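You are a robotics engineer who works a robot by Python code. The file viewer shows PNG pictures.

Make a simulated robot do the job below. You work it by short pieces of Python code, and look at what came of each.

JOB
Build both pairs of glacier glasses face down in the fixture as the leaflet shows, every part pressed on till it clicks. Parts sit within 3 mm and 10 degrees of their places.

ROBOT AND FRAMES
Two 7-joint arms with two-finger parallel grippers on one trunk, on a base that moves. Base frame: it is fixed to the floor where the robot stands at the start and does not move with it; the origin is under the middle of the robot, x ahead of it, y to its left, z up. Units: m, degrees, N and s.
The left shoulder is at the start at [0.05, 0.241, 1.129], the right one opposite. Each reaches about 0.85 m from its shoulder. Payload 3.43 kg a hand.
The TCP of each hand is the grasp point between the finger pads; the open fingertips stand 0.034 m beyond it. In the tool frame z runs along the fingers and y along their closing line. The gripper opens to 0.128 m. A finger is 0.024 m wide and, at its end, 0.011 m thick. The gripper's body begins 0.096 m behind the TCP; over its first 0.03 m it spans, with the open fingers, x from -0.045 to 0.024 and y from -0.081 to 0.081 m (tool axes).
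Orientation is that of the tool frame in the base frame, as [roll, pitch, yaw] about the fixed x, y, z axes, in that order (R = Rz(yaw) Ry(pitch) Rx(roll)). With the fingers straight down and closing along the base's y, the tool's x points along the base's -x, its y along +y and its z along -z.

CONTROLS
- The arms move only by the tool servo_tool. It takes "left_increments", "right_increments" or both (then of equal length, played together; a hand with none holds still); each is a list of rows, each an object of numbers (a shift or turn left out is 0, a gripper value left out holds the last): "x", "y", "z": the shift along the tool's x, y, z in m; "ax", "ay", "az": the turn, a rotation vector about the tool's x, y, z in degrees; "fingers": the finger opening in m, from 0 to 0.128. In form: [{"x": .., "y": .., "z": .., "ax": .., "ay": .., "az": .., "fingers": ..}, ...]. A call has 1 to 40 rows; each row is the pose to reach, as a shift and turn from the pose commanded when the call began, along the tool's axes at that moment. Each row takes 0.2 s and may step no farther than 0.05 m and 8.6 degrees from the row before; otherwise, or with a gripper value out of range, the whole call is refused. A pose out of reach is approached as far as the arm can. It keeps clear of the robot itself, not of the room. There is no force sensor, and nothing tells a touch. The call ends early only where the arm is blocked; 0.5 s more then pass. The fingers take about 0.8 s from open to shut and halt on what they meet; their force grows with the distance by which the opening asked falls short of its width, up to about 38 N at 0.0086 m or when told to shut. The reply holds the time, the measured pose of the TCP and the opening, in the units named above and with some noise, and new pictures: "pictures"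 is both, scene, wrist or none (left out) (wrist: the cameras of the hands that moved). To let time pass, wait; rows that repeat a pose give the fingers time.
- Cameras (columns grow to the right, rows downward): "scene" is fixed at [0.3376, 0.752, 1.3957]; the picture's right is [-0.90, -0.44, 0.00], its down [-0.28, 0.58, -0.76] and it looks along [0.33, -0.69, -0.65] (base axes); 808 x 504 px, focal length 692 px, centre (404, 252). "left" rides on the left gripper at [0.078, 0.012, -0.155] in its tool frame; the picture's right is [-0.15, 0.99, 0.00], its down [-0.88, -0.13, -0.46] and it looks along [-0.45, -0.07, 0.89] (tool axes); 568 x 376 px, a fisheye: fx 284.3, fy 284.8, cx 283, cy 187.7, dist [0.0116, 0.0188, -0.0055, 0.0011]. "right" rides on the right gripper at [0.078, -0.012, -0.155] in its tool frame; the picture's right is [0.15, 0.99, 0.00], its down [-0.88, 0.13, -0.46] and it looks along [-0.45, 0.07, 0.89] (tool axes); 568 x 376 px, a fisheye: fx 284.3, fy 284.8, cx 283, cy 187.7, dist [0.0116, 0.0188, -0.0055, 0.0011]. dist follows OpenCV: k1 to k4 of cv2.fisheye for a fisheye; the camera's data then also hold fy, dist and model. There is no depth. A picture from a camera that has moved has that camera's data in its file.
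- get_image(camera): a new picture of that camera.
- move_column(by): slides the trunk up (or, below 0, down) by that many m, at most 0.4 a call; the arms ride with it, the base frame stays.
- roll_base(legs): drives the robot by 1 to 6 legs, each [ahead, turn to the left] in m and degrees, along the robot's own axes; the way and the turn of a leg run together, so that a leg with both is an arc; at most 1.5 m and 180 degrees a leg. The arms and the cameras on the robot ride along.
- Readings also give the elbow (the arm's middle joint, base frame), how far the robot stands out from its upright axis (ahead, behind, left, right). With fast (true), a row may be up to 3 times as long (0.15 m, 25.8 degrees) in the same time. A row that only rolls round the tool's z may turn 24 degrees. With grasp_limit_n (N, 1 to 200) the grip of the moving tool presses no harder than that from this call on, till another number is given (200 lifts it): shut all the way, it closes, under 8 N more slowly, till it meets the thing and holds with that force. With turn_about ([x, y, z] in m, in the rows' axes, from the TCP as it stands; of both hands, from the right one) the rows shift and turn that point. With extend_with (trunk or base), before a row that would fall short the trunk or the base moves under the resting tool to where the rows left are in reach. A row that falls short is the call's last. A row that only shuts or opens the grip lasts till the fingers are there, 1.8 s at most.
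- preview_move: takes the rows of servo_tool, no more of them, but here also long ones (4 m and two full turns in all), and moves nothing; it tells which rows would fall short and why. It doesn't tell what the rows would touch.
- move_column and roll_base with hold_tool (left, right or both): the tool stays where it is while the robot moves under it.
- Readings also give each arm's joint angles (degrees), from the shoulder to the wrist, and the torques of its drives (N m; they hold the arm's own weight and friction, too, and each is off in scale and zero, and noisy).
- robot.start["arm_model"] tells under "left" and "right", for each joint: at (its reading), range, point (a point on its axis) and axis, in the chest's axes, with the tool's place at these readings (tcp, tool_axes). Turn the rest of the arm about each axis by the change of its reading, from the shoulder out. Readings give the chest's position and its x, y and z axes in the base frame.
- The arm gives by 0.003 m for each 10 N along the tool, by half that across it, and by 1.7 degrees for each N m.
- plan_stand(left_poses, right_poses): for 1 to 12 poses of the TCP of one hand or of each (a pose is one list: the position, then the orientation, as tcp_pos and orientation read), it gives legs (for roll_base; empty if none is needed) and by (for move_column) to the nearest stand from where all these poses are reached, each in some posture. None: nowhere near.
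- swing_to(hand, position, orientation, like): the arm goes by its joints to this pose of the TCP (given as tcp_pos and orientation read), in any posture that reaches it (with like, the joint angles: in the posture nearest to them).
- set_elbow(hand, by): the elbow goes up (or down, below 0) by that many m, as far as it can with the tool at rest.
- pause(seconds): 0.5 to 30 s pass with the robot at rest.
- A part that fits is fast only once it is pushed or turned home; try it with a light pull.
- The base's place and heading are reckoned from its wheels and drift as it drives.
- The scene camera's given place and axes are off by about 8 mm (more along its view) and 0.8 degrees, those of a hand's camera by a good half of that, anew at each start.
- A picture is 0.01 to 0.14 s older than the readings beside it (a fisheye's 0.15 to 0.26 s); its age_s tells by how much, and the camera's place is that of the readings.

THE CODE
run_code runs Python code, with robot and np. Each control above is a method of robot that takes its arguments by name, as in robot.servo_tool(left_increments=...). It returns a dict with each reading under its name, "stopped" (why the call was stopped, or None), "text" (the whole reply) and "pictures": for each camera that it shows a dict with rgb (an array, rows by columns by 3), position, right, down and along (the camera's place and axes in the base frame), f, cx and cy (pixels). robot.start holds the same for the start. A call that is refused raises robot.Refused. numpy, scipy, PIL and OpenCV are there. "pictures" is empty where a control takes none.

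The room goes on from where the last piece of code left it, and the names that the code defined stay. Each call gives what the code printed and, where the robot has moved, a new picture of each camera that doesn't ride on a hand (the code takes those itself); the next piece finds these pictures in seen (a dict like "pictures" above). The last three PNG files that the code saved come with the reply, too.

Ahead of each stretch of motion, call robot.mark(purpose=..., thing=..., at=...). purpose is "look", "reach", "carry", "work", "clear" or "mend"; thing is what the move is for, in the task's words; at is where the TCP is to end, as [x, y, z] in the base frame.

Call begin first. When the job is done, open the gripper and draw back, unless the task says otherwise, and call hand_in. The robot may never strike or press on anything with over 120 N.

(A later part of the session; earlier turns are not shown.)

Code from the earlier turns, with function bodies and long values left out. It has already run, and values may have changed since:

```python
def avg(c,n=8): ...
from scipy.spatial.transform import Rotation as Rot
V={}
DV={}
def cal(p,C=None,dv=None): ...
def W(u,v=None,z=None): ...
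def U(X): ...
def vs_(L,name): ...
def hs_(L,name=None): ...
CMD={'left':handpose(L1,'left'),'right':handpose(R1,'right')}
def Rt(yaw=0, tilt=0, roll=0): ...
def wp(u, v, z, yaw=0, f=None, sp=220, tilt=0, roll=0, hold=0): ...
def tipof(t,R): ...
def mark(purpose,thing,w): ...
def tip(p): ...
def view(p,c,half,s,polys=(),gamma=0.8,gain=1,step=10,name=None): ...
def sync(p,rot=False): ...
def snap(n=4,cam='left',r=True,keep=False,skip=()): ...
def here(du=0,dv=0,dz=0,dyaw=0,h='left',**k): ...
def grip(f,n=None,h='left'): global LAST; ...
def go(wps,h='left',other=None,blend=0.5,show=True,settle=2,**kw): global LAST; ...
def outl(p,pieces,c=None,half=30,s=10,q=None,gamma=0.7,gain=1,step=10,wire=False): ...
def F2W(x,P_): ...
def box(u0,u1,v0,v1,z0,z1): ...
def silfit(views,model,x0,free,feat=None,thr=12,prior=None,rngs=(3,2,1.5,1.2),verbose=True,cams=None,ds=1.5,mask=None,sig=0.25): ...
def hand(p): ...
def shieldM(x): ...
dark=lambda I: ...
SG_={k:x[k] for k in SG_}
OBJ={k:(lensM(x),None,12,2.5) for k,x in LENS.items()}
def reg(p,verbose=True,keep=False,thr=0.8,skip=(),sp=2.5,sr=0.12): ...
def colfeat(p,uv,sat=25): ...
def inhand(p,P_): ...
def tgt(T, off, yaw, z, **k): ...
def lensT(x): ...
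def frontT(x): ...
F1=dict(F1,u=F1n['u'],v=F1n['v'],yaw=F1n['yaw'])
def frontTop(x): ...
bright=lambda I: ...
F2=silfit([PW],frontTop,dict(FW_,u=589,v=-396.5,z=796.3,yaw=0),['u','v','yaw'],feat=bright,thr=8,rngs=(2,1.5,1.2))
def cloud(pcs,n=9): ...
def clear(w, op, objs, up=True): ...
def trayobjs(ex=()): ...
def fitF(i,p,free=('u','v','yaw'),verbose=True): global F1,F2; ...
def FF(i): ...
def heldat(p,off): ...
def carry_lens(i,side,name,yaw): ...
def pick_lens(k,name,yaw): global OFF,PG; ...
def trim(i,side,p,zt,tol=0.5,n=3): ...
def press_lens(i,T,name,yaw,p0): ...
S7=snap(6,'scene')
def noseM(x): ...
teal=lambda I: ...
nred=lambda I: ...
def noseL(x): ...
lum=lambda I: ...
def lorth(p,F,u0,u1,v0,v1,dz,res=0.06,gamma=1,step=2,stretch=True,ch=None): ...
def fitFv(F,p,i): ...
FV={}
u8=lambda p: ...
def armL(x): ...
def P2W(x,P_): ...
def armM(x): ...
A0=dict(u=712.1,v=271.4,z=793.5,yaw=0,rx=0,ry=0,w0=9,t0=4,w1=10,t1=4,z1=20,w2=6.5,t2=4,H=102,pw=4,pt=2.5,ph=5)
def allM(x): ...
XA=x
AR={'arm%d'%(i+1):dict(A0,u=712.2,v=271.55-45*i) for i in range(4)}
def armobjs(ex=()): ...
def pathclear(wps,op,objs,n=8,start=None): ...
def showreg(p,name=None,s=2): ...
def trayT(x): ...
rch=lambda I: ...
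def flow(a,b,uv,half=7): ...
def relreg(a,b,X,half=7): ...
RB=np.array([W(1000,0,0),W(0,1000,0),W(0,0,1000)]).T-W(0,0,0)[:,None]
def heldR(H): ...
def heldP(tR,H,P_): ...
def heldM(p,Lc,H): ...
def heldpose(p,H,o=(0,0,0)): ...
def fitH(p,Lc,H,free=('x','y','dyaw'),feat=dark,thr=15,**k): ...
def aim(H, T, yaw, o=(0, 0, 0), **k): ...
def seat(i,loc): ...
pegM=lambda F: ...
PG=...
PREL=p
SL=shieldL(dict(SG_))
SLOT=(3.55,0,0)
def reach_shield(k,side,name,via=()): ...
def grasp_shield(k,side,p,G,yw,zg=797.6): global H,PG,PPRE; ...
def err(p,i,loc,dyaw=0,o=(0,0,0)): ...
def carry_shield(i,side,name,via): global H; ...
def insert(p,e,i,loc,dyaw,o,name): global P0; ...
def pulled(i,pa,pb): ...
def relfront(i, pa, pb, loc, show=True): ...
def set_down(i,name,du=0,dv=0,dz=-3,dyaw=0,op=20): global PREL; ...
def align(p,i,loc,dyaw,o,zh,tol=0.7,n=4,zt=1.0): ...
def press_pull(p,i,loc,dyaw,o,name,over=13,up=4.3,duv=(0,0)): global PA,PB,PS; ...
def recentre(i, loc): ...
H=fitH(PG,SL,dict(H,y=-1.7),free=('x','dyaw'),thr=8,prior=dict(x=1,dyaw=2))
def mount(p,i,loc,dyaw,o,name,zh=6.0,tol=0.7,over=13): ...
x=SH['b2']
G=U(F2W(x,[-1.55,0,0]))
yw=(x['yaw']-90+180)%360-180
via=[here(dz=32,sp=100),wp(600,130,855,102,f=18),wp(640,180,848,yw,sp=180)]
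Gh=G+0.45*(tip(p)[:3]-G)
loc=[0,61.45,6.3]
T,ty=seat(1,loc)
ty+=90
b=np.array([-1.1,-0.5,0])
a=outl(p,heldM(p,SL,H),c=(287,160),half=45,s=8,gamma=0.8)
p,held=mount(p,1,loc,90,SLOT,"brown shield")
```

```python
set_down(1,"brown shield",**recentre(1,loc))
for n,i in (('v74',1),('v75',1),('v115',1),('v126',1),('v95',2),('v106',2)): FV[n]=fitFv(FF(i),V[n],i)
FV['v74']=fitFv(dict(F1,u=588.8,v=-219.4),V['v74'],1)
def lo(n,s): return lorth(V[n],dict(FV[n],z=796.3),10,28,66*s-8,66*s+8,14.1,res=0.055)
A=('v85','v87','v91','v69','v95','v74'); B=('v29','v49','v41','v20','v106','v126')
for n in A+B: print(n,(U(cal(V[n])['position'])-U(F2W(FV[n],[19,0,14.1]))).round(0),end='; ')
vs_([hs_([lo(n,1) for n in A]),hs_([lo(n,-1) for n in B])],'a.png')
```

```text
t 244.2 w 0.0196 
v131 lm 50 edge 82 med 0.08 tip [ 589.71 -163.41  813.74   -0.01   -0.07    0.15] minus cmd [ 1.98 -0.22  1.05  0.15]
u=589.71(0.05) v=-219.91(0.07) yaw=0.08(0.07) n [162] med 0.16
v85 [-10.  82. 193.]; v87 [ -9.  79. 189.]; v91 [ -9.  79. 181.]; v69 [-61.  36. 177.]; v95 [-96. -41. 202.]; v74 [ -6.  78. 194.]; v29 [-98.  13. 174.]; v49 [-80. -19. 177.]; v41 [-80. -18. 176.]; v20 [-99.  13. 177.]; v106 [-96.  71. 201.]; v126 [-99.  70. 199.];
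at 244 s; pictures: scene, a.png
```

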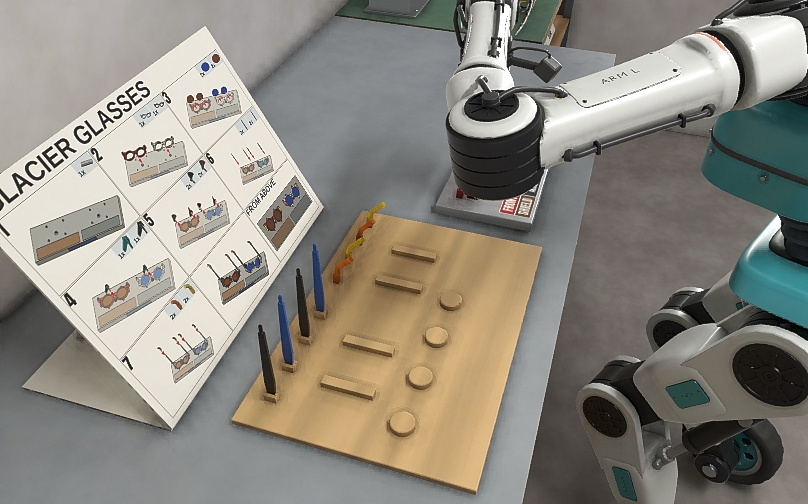

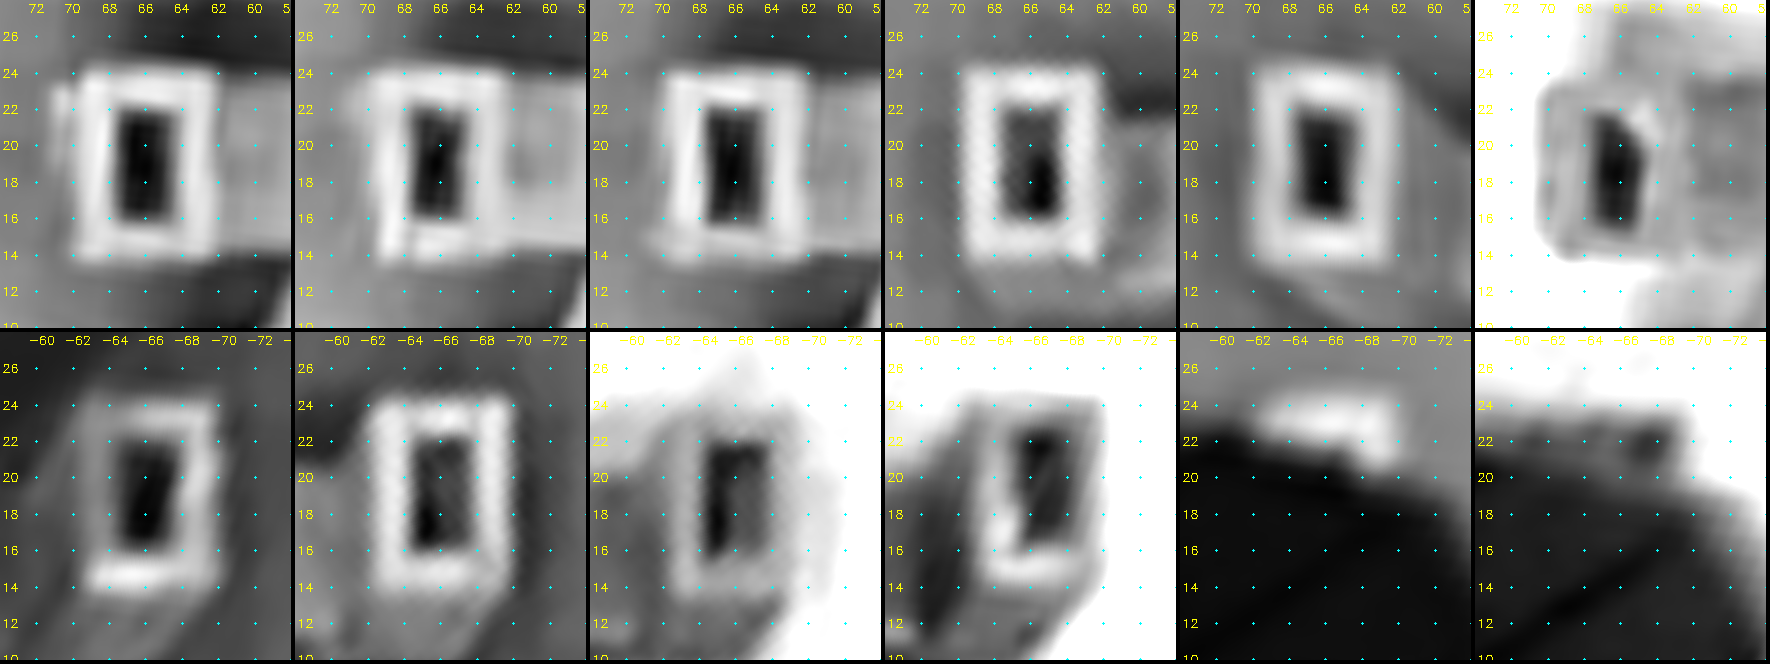

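```python
va=[V[n] for n in('v71','v72','v82','v103','v104','v123','v124','v5','v50')]+[S7]
XA2=silfit(va,allM,dict(XA,t0=3.4),['uarm1','varm1','uarm3','varm3','z','w0','t0','w1','t1','z1','w2','t2','H','pw','pt','ph'],feat=dark,thr=15,rngs=(2,1.5,1.2),ds=1.0,prior=dict(z1=6))
def reach_arm(k,name,via):
    x=AR[k]; mark("reach",name,wp(x['u'],x['v'],834,0))
    path=list(via)+[wp(672,x['v'],838,0),wp(x['u']-10,x['v'],834.5,0,sp=70)]
    print(pathclear(path,20,armobjs(),n=15))
    go(path,settle=2); p=snap(4); print(inhand(p,W(x['u'],x['v'],x['z'])).round(2)); return p
p=reach_arm('arm4',"blue arm",[here(dz=32,sp=100),wp(640,90,848,0)])
showreg(p,'a.png');
```

```text
uarm1=712.20(0.02) varm1=271.50(0.02) uarm3=712.19(0.02) varm3=181.63(0.02) z=795.05(0.11) w0=8.61(0.10) t0=3.90(0.10) w1=11.52(0.08) t1=3.72(0.08) z1=18.90(0.34) w2=5.88(0.07) t2=3.55(0.08) H=94.87(0.16) pw=3.36(0.10) pt=1.96(0.13) ph=10.01(0.15) n [231, 220, 175, 206, 190, 201, 218, 271, 364, 308] med 0.13
{'arm4': 8.3, 'arm3': 12.7}
t 247.5 rows 16 cmd [702.2 136.6 834.5  -0. ] read [698.1 138.3 835.2  -0. ] w 0.0196 q [57, 93, -63, 88, 92, -84, 21] chest 1.1267
v132 lm 2 edge 287 med 0.15 tip [700.99 136.59 833.57  -0.05  -0.11   0.06] minus cmd [-1.21  0.04 -0.93 -0.05]
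[-11.29   0.01  40.05]
tray 100 mean 0.02 med|.| 0.12; arm1 53 mean -0.02 med|.| 0.12; arm2 50 mean 0.08 med|.| 0.16; arm3 39 mean 0.10 med|.| 0.24; arm4 45 mean -0.37 med|.| 0.28;
at 248 s; pictures: scene, a.png
```

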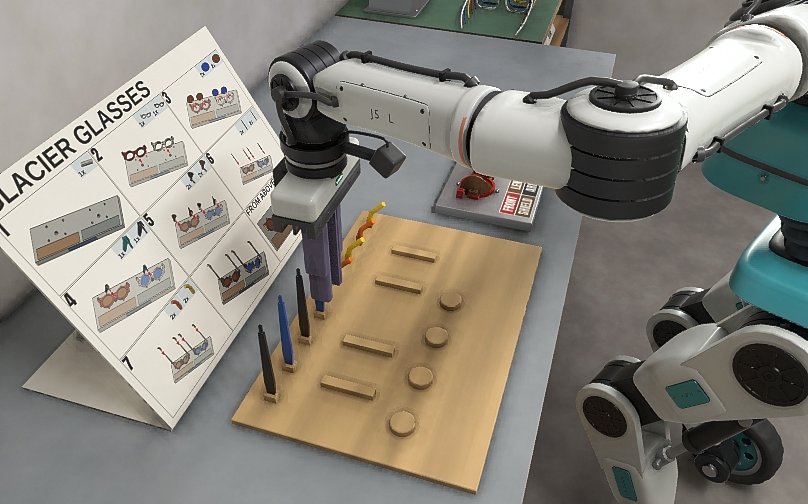

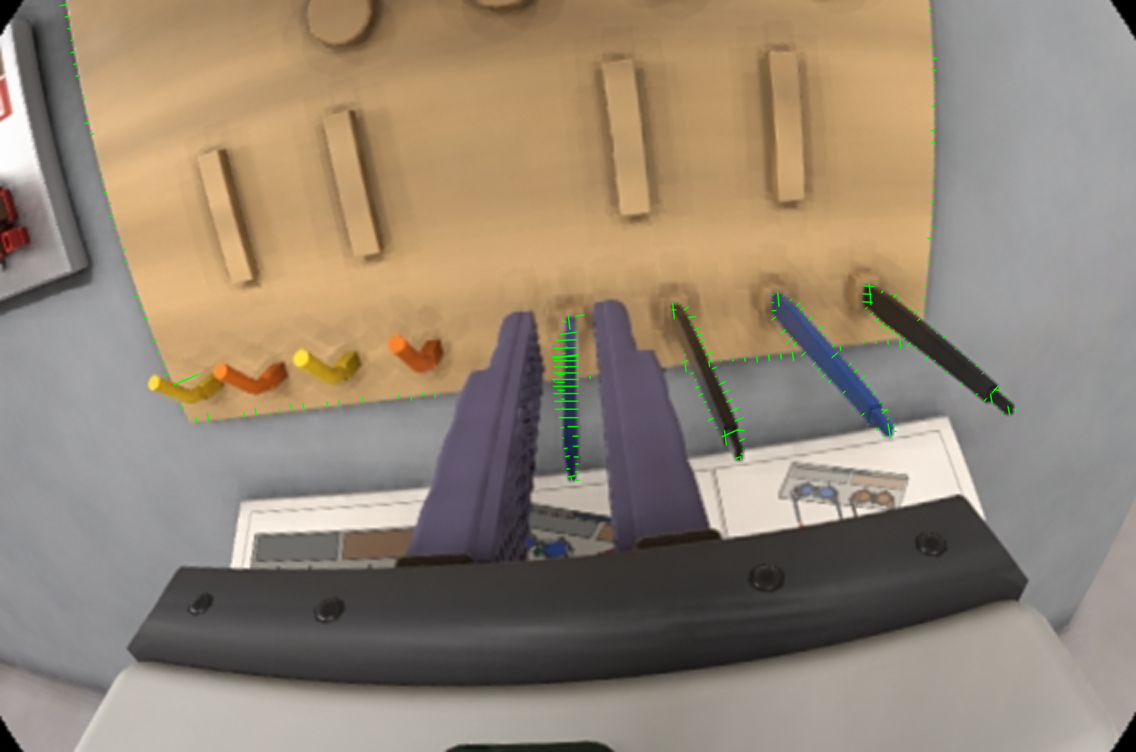

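```python
A0.update({k:XA2[k] for k in('z','w0','w1','z1','w2','H','pw','pt','ph')},t0=3.6,t1=3.6,t2=3.55)
for k in AR:
    AR[k].update({a:A0[a] for a in A0 if a not in('u','v')}); OBJ[k]=(armM(AR[k]),dark if k in('arm1','arm3') else lum,15,4.0)
AL=armL(A0)
def grasp_arm(k,p,xo=2.5):
    global PG,H,PPRE
    x=AR[k]; reg(p,verbose=False); c=tip(p); sync(p)
    go([wp(x['u']+xo,x['v']+0.35*(c[1]-x['v']),835,0,sp=25,f=11)],blend=0.2,settle=2,show=False)
    PPRE=p=snap(3); o=inhand(p,W(x['u'],x['v'],x['z'])); print(o.round(2))
    if abs(o[1])>0.9:
        go([here(dv=0.6*o[1],sp=8)],blend=0.1,settle=2,show=False); PPRE=p=snap(3); o=inhand(p,W(x['u'],x['v'],x['z'])); print(o.round(2))
    assert abs(o[1])<1.3 and abs(o[0]-xo)<3
    r=grip(0,30); OBJ.pop(k); PG=snap(4)
    o=inhand(PG,W(x['u'],x['v'],x['z'])); t=tip(PG); print('in hand',o.round(2))
    t_,R_=hand(PG); e=Rot.from_matrix((RB.T@Rt(0))@R_.T@RB).as_euler('zxy',degrees=True)
    H=dict(x=o[0],y=0.0,z=o[2],dyaw=0.0,rx=0.0,ry=e[2]); print(H, heldpose(PG,H).round(2))
    hs_([outl(p,armM(x),c=(285,190),half=(35,55),s=7,gamma=0.6),outl(PG,heldM(PG,AL,H),c=(285,190),half=(35,55),s=7,gamma=0.6),view(PG,(285,190),(35,55),7,gamma=0.6)],'a.png')
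grasp_arm('arm4',p)
```

```text
v133 lm 1 edge 244 med 0.13 tip [715.57 137.14 836.03  -0.03  -0.08   0.01] minus cmd [ 0.87  0.58  1.03 -0.03]
[ 3.31 -0.58 40.99]
t 249.8 w 0.003 
v134 lm 2 edge 234 med 0.12 tip [715.9  136.88 835.5   -0.06  -0.02   0.07] minus cmd [ 1.2   0.33  0.5  -0.06]
in hand [ 3.69 -0.29 40.45]
{'x': np.float64(3.6860919933310825), 'y': 0.0, 'z': np.float64(40.45221064396478), 'dyaw': 0.0, 'rx': 0.0, 'ry': np.float64(-0.017692569085118955)} [712.2  136.84 795.05  -0.06  -0.07   0.  ]
at 250 s; pictures: scene, a.png
```

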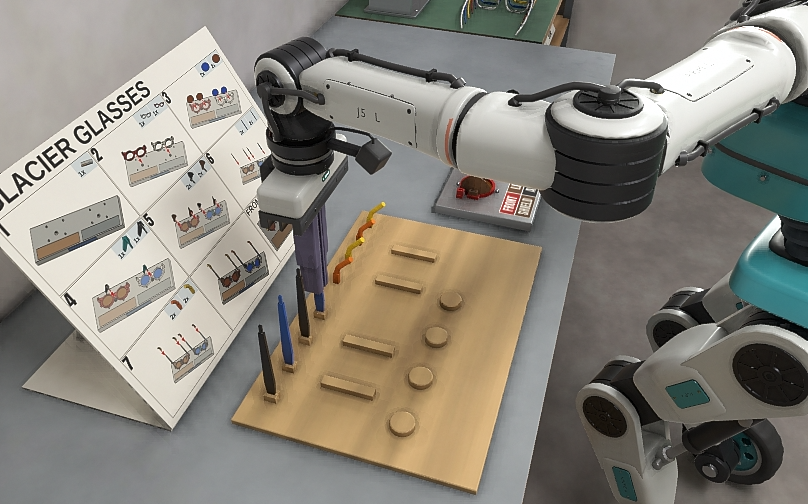

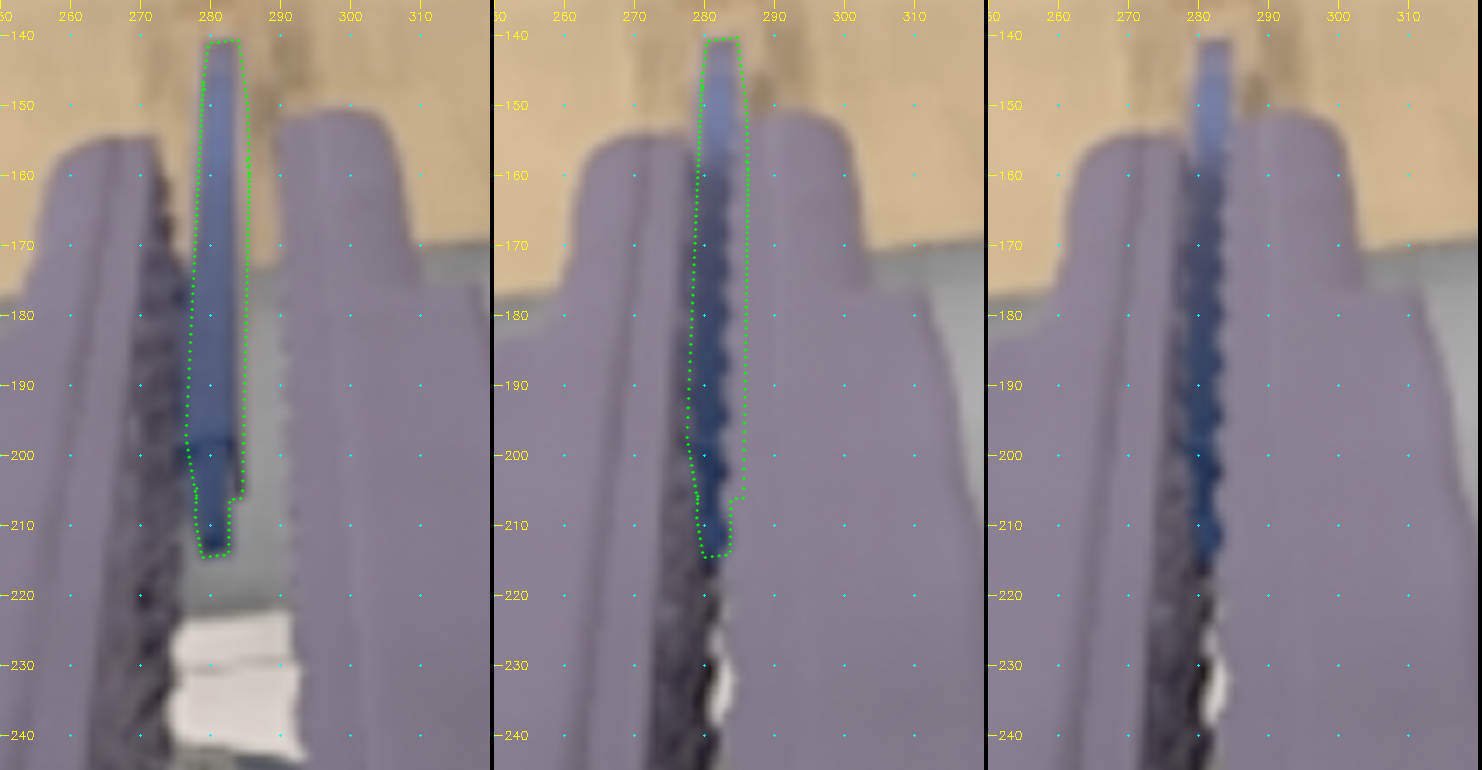

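```python
H.update(x=3.5,z=40.7,ry=0.0)
def carry_arm(i,side,name,zh=13.5,bias=(-0.8,-0.5)):
    loc=[19.0,66.0*side,14.1]; T,ty=seat(i,loc); sync(PG); c=tipof(*CMD['left']); b=np.r_[bias,0]
    mark("carry",name,aim(H,T,ty))
    go([here(dz=28,sp=55),wp(660,c[1]-12,885,0,sp=160),aim(H,T+b+[10,0,46],ty),aim(H,T+b+[0,0,34],ty,sp=100),aim(H,T+b+[0,0,zh],ty,sp=50)],settle=2)
    p=snap(4); fitF(i,p); print(err(p,i,loc).round(2)); return p,loc
p,loc=carry_arm(2,-1,"blue arm")
def armL2(tl=7.5,tw=5.8,tt=2.8): return AL+[box(-tw/2,tw/2,-tt/2,tt/2,-tl,0)]
holeP=lambda i,loc:[F2W(dict(FF(i),z=796.3),box(loc[0]-3.15,loc[0]+3.15,loc[1]-1.65,loc[1]+1.65,14.1,14.1))]
S8=avg('scene',6); S8.update(cam='scene',ep=1,name='S8'); DV['S8']=DV.get(S7.get('name'),np.zeros(6))
hs_([outl(p,heldM(p,armL2(),H),c=(283,143),half=(22,28),s=14,gamma=0.8),outl(p,holeP(2,loc),c=(283,143),half=(22,28),s=14,gamma=0.8),outl(S8,heldM(p,armL2(),H),half=(22,40),s=10)],'a.png')
```

```text
t 255.1 rows 26 cmd [ 611.5 -463.8  864.6    0.5] read [ 607.3 -461.3  865.7    0.5] w 0.003 q [83, 7, -77, 67, 79, -98, 85] chest 1.1267
v135 lm 49 edge 19 med 0.06 tip [ 612.01 -463.39  864.48    0.49   -0.18    0.19] minus cmd [ 0.53  0.39 -0.12 -0.05]
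u=589.28(0.05) v=-397.52(0.08) yaw=0.44(0.07) n [184] med 0.17
[-0.4  -0.18 13.39  0.05 -0.19  0.18]
at 255 s; pictures: scene, a.png
```

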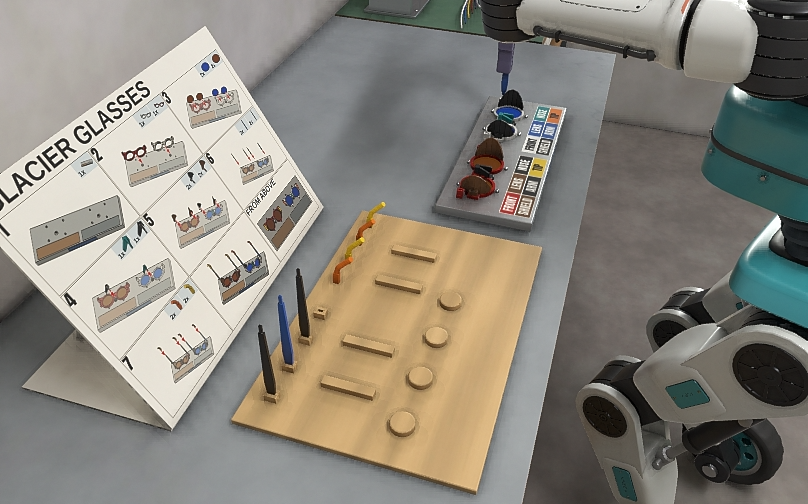

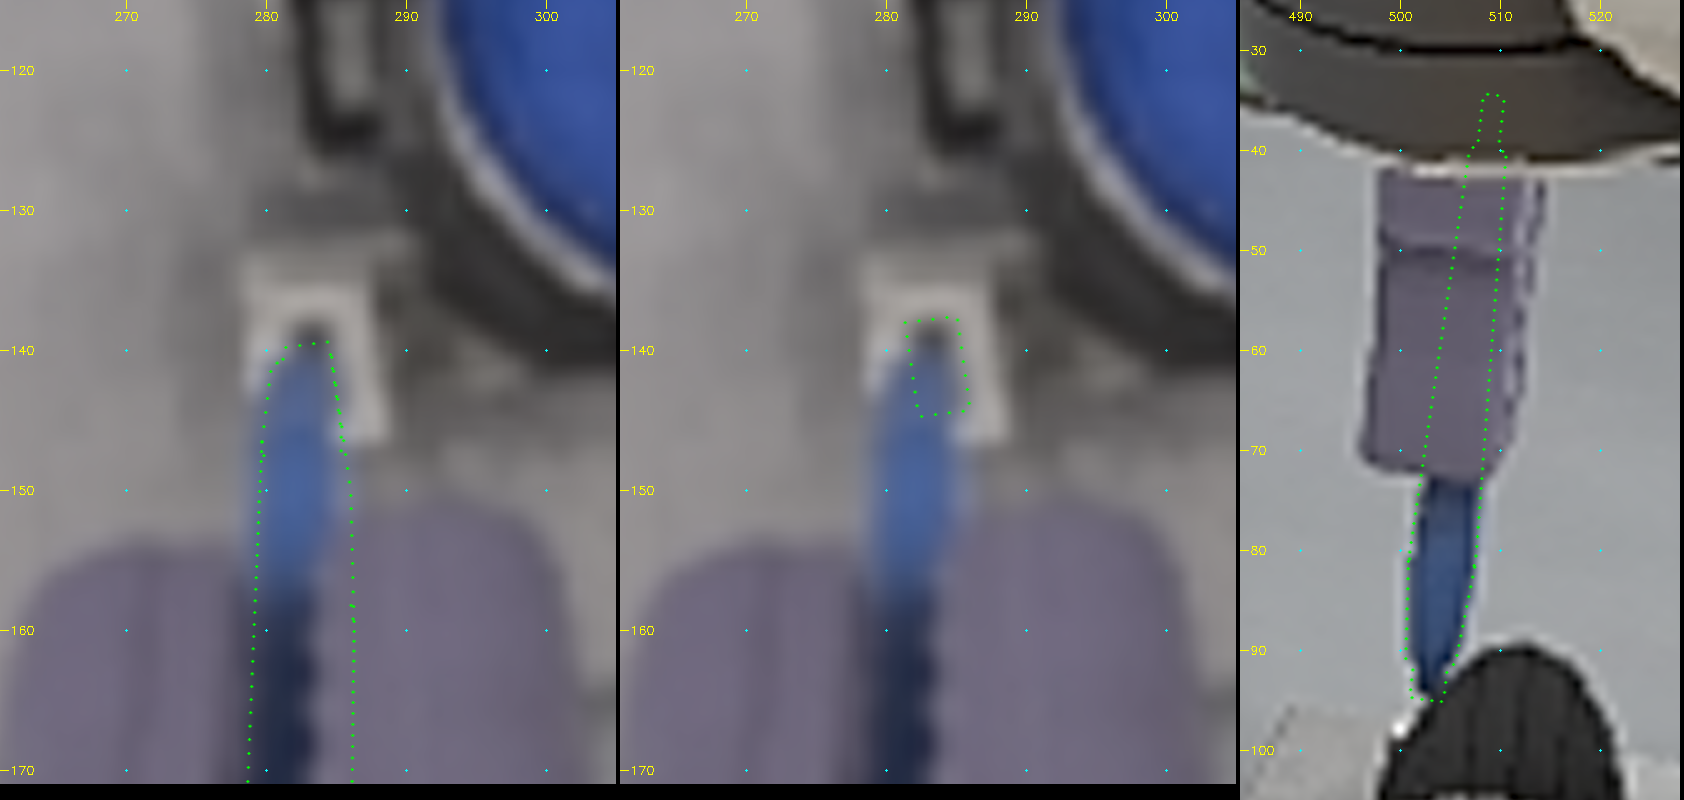

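```python
H['y']=-0.3
e=err(p,2,loc); go([here(du=-0.7*e[0],dv=-0.7*e[1]+0.4,dz=8.6-e[2],sp=14)],blend=0.15,settle=2,show=False)
p=snap(4); fitF(2,p); e=err(p,2,loc); print(e.round(2))
S8=avg('scene',6); S8.update(cam='scene',ep=1,name='S8')
hs_([outl(p,heldM(p,armL2(),H),c=(283,143),half=(22,28),s=14,gamma=0.8),outl(p,holeP(2,loc),c=(283,143),half=(22,28),s=14,gamma=0.8),outl(S8,heldM(p,armL2(),H),half=(22,40),s=10)],'a.png')
```

```text
v136 lm 50 edge 17 med 0.07 tip [ 611.48 -463.13  861.04    0.48   -0.13    0.19] minus cmd [-0.28 -0.09  1.22 -0.06]
u=589.27(0.05) v=-397.53(0.08) yaw=0.46(0.08) n [181] med 0.19
[-0.9  -0.21  9.95  0.02 -0.19  0.13]
at 256 s; pictures: scene, a.png
```

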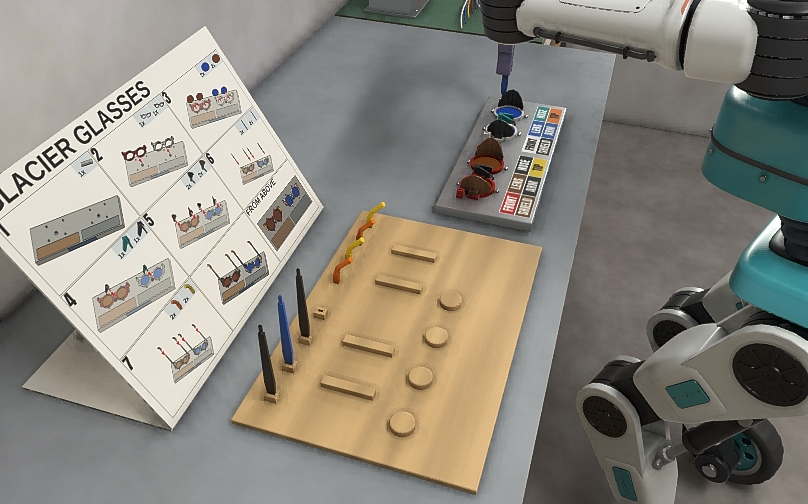

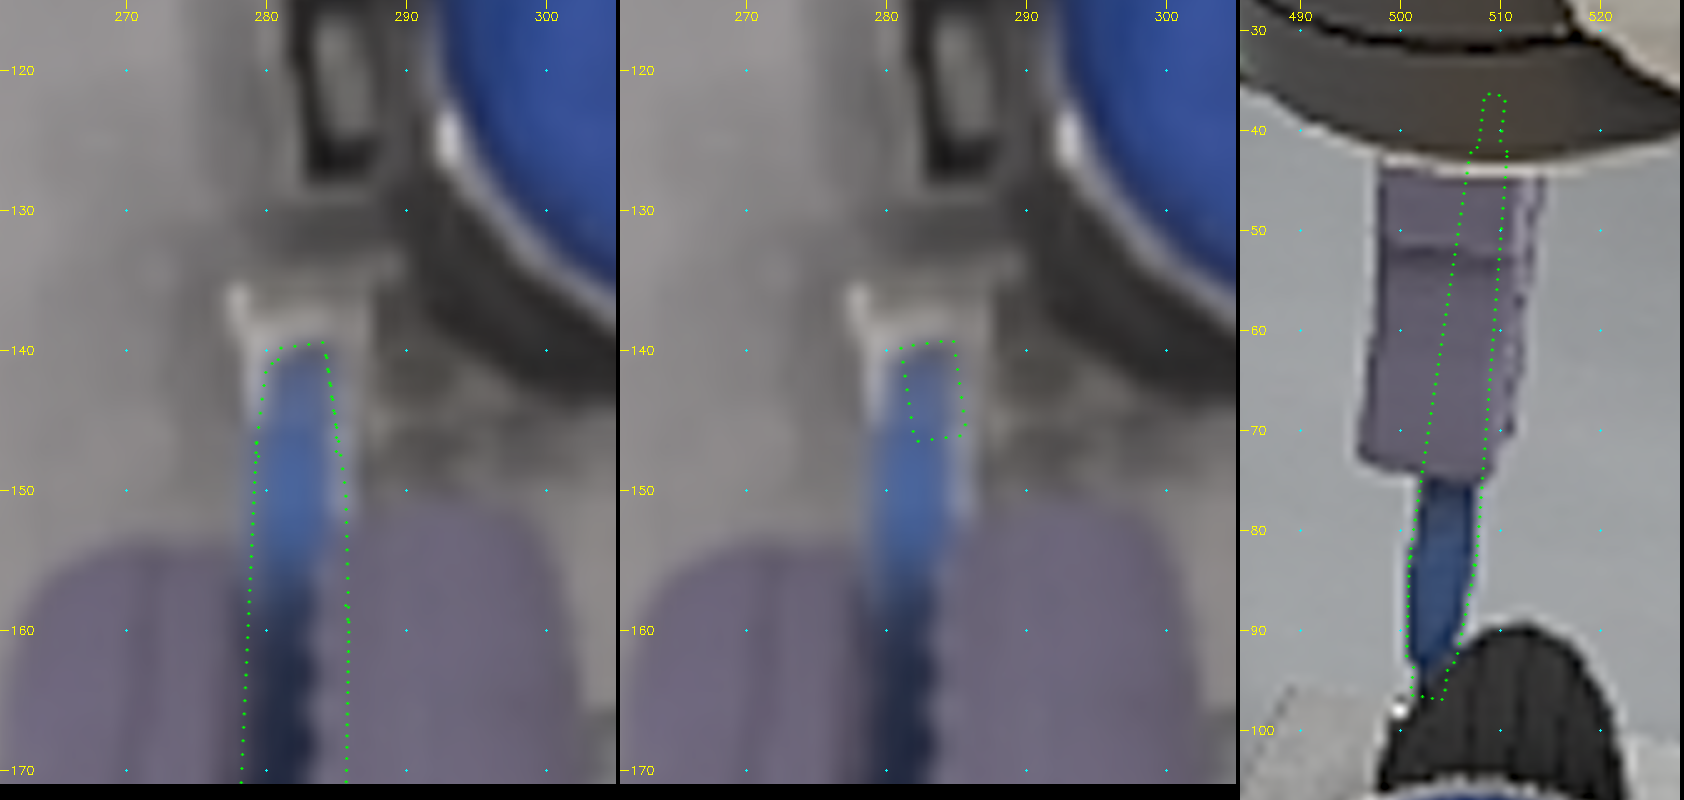

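```python
p,held=mount(p,2,loc,0,(0,0,0),"blue arm",zh=7.8,tol=0.6)
hs_([outl(p,heldM(p,armL2(),H),c=(283,143),half=(22,28),s=14,gamma=0.8),view(p,(330,140),(80,56),7)],'a.png')
```

```text
err [-0.9  -0.21  9.95  0.02 -0.19  0.13]
v137 lm 50 edge 16 med 0.07 tip [ 611.47 -463.09  860.1     0.48   -0.09    0.19] minus cmd [-1.06 -0.24  1.93 -0.06]
err [-0.81 -0.15  9.    0.05 -0.2   0.09]
v138 lm 49 edge 16 med 0.06 tip [ 612.6  -462.63  858.11    0.49   -0.1     0.12] minus cmd [-0.37  0.14  1.14 -0.04]
err [ 0.28  0.4   7.01  0.04 -0.12  0.1 ]
v139 lm 48 edge 13 med 0.05 tip [ 612.2  -462.39  851.87    0.49   -0.09    0.26] minus cmd [-0.63  0.59  2.42 -0.05]
u=589.05(0.05) v=-396.95(0.08) yaw=0.39(0.08) n [182] med 0.22
in: err [ 0.14 -0.08  0.78  0.1  -0.26  0.08] force [ 0.6 -1.7 -5.1]
v140 lm 48 edge 12 med 0.05 tip [ 612.56 -462.96  850.72    0.43   -0.17    0.22] minus cmd [-0.27  0.01 14.27 -0.11]
pressed: err [ 0.33 -0.76 -0.37  0.15 -0.22  0.16] force [  0.3  -2.4 -26. ]
v141 lm 50 edge 14 med 0.05 tip [ 612.01 -462.49  854.07    0.49   -0.15    0.21] minus cmd [-0.82  0.48  1.02 -0.05]
pulled: err [-0.21 -0.29  2.98  0.2  -0.22  0.15] force [ 2.3 -2.4 -1.6]
hand rose 3.4; front against hand: du,dv,dz [ 0.04 -0.16 -0.01] rot [-1.1  -0.11  0.07] n 622
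held True
at 262 s; pictures: scene, a.png
```

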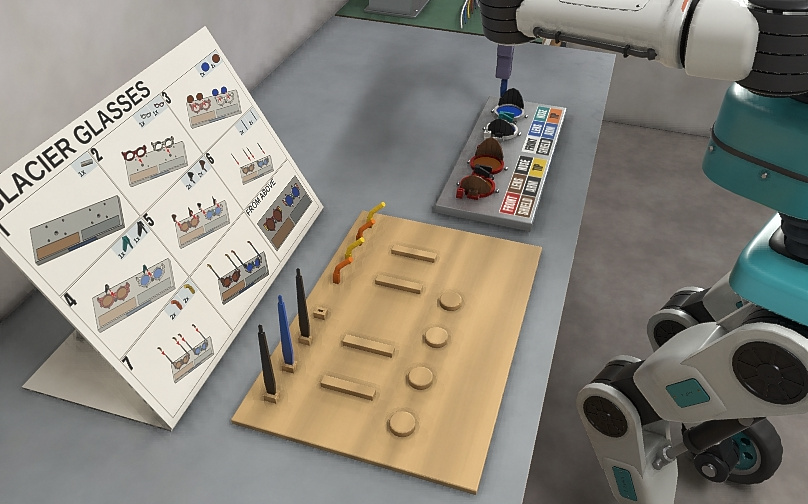

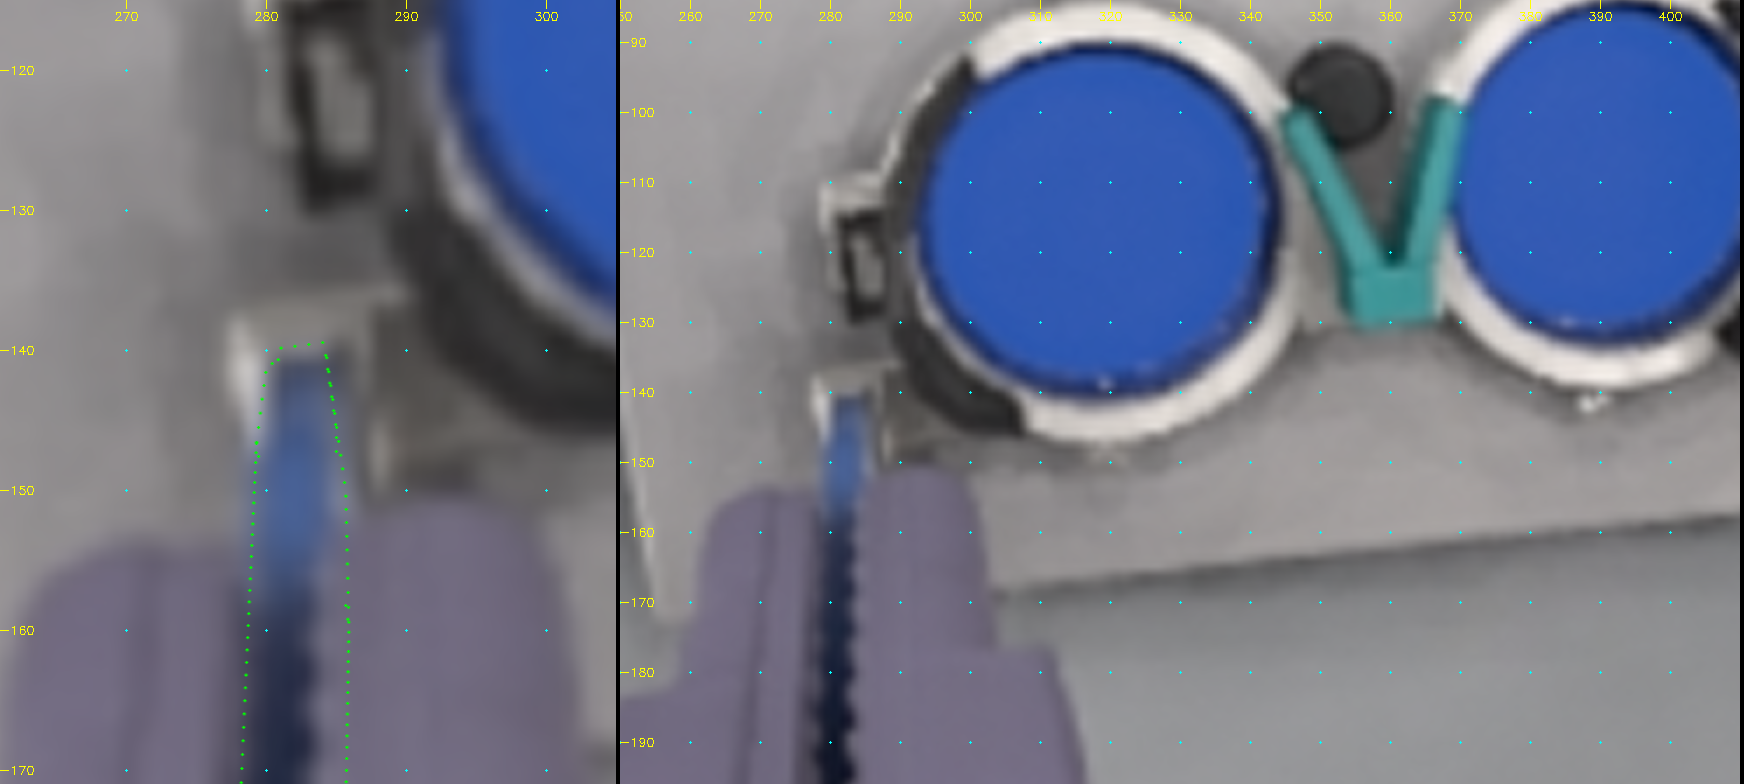

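```python
set_down(2,"blue arm",**recentre(2,loc))
c=tipof(*CMD['left'])
def leave_arm(): 
    c=tipof(*CMD['left']); return [wp(c[0]-32,c[1],c[2]+10,c[3],sp=90)]
xa=silfit([PREL],armM,dict(A0,u=U(F2W(F2,loc))[0],v=U(F2W(F2,loc))[1],z=810.4,yaw=F2['yaw']),['rx','ry'],feat=lum,thr=8,ds=1.5,rngs=(3,2,1.2)); a=outl(PREL,armM(xa),half=(35,55),s=6)
p=reach_arm('arm2',"blue arm",leave_arm()+[wp(600,-100,865,0),wp(645,190,848,0)])
hs_([a,showreg(p)],'a.png');
```

```text
t 263.9 w 0.0202 
v142 lm 49 edge 12 med 0.06 tip [ 612.44 -462.77  850.47    0.49   -0.1     0.14] minus cmd [-0.17  0.7   1.67 -0.05]
u=589.18(0.05) v=-397.33(0.08) yaw=0.48(0.08) n [177] med 0.16
rx=-0.12(0.03) ry=0.38(0.12) n [98] med 0.25
{'arm2': 8.2, 'arm1': 12.7, 'arm3': 12.7}
t 269.0 rows 25 cmd [702.2 226.6 834.5  -0. ] read [698.2 226.3 834.6  -0. ] w 0.0202 q [65, 96, -73, 75, 95, -83, 5] chest 1.1276
v143 lm 1 edge 168 med 0.15 tip [700.03 226.01 831.86   0.03   0.01   0.15] minus cmd [-2.17 -0.54 -2.64  0.03]
[-12.16   0.63  36.81]
tray 85 mean 0.02 med|.| 0.11; arm1 38 mean 0.18 med|.| 0.18; arm2 40 mean -0.39 med|.| 0.26; arm3 5 mean 0.07 med|.| 0.13;
at 269 s; pictures: scene, a.png
```

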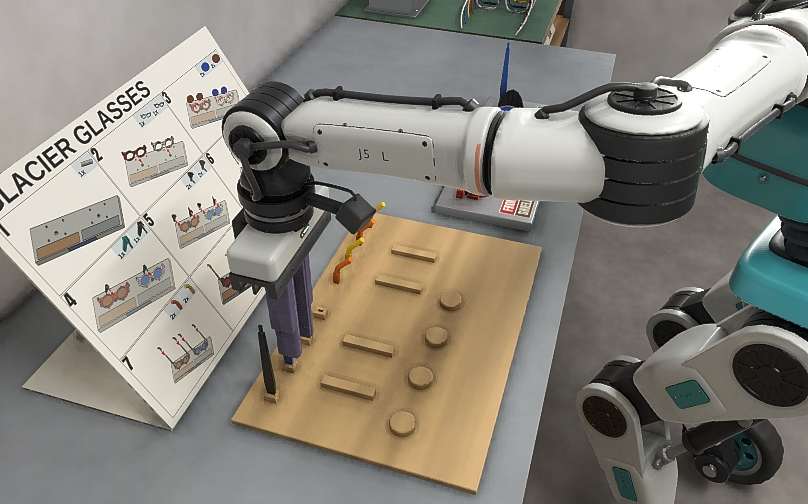

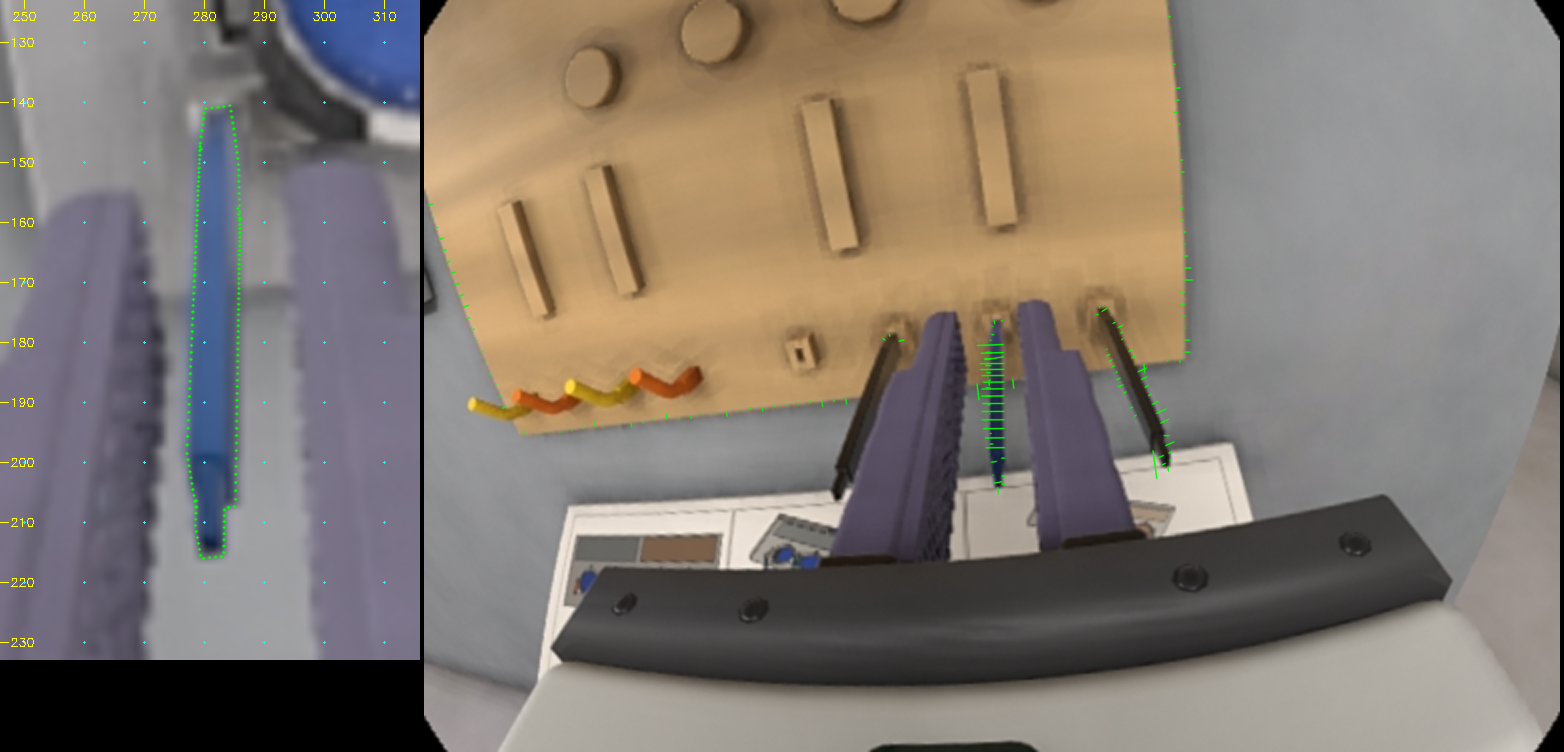

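```python
grasp_arm('arm2',p)
```

```text
v144 lm 1 edge 193 med 0.13 tip [714.94 225.04 835.92  -0.04   0.05   0.11] minus cmd [ 0.24 -1.33  0.92 -0.04]
[ 2.77  1.59 40.87]
v145 lm 1 edge 188 med 0.12 tip [716.41 226.74 836.07  -0.01   0.05   0.07] minus cmd [ 1.71 -0.58  1.07 -0.01]
[ 4.25 -0.14 41.02]
t 272.4 w 0.003 
v146 lm 1 edge 168 med 0.11 tip [716.47 226.59 836.04  -0.03   0.07   0.08] minus cmd [ 1.77 -0.73  1.04 -0.03]
in hand [ 4.32  0.02 40.98]
{'x': np.float64(4.318059094515944), 'y': 0.0, 'z': np.float64(40.98367647073319), 'dyaw': 0.0, 'rx': 0.0, 'ry': np.float64(0.06645523530214244)} [712.2  226.53 795.05  -0.03  -0.08   0.  ]
at 272 s; pictures: scene, a.png
```

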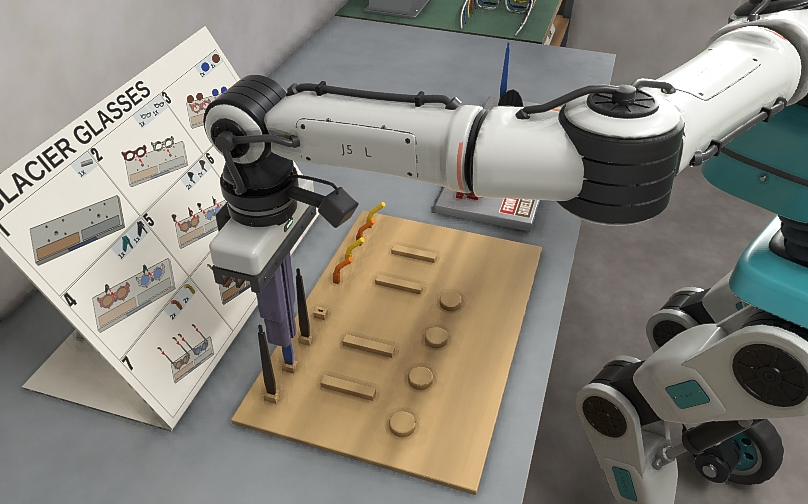

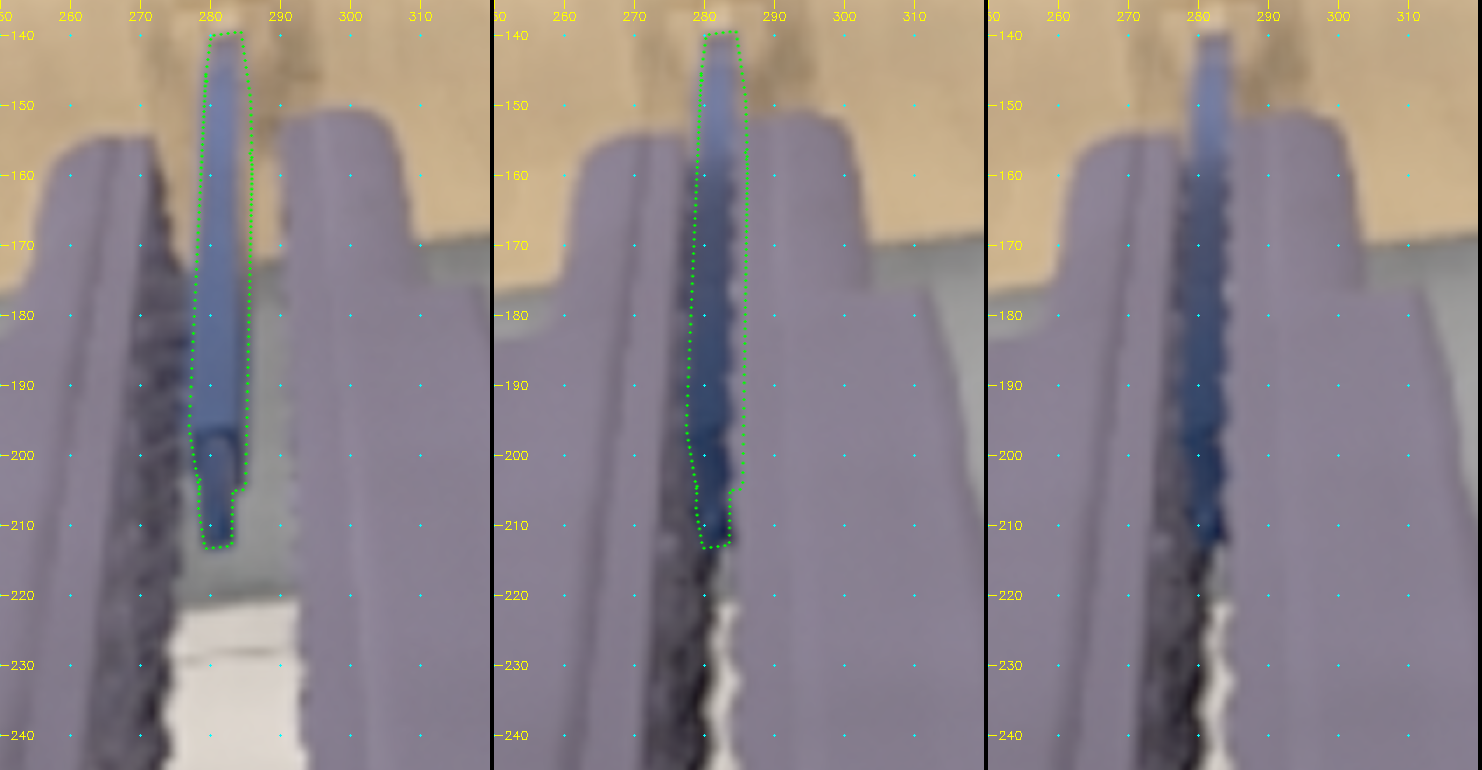

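```python
H.update(x=4.3,y=-0.1,z=41.0)
p,loc=carry_arm(2,1,"blue arm",zh=12.5)
a=hs_([outl(p,heldM(p,armL2(),H),c=(283,143),half=(22,28),s=12,gamma=0.8),outl(p,holeP(2,loc),c=(283,143),half=(22,28),s=12,gamma=0.8)])
p,held=mount(p,2,loc,0,(0,0,0),"blue arm",zh=7.3,tol=0.65)
hs_([a,view(p,(240,140),(80,56),5)],'a.png')
```

```text
t 277.5 rows 25 cmd [ 611.1 -331.5  863.9    0.5] read [ 609.4 -329.2  866.4    0.6] w 0.003 q [80, 32, -75, 97, 82, -100, 89] chest 1.1281
v147 lm 54 edge 52 med 0.06 tip [ 611.97 -330.24  865.63    0.52   -0.01    0.36] minus cmd [0.84 1.3  1.73 0.05]
u=589.14(0.05) v=-397.18(0.09) yaw=0.54(0.08) n [181] med 0.20
[ 0.14  0.37 14.23 -0.02 -0.36  0.08]
err [ 0.14  0.37 14.23 -0.02 -0.36  0.08]
v148 lm 54 edge 53 med 0.05 tip [ 612.29 -331.07  857.63    0.52   -0.04    0.31] minus cmd [1.28 0.78 0.16 0.04]
err [ 0.44 -0.65  6.24  0.07 -0.31  0.11]
v149 lm 54 edge 51 med 0.05 tip [ 611.57 -331.87  852.42    0.52   -0.11    0.19] minus cmd [ 0.78 -0.35  1.68  0.04]
u=588.88(0.06) v=-398.01(0.09) yaw=0.69(0.09) n [169] med 0.27
in: err [ 0.11 -0.37  1.03 -0.18 -0.2   0.17] force [ 2.9 -4.4 -8. ]
v150 lm 54 edge 51 med 0.05 tip [ 611.89 -331.53  851.12    0.46   -0.16    0.35] minus cmd [ 1.1   0.   13.39 -0.02]
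pressed: err [ 0.31 -0.1  -0.26 -0.17 -0.35  0.23] force [  1.9  -5.4 -26.1]
v151 lm 54 edge 53 med 0.06 tip [ 610.13 -330.26  854.77    0.5     0.03    0.19] minus cmd [-0.66  1.27  0.44  0.03]
pulled: err [-1.31  1.29  3.37 -0.12 -0.19  0.03] force [ 0.7 -0.1 -1.5]
hand rose 3.6; front against hand: du,dv,dz [-0.02  0.51 -0.29] rot [ 1.62 -0.06  0.86] n 591
held True
at 283 s; pictures: scene, a.png
```

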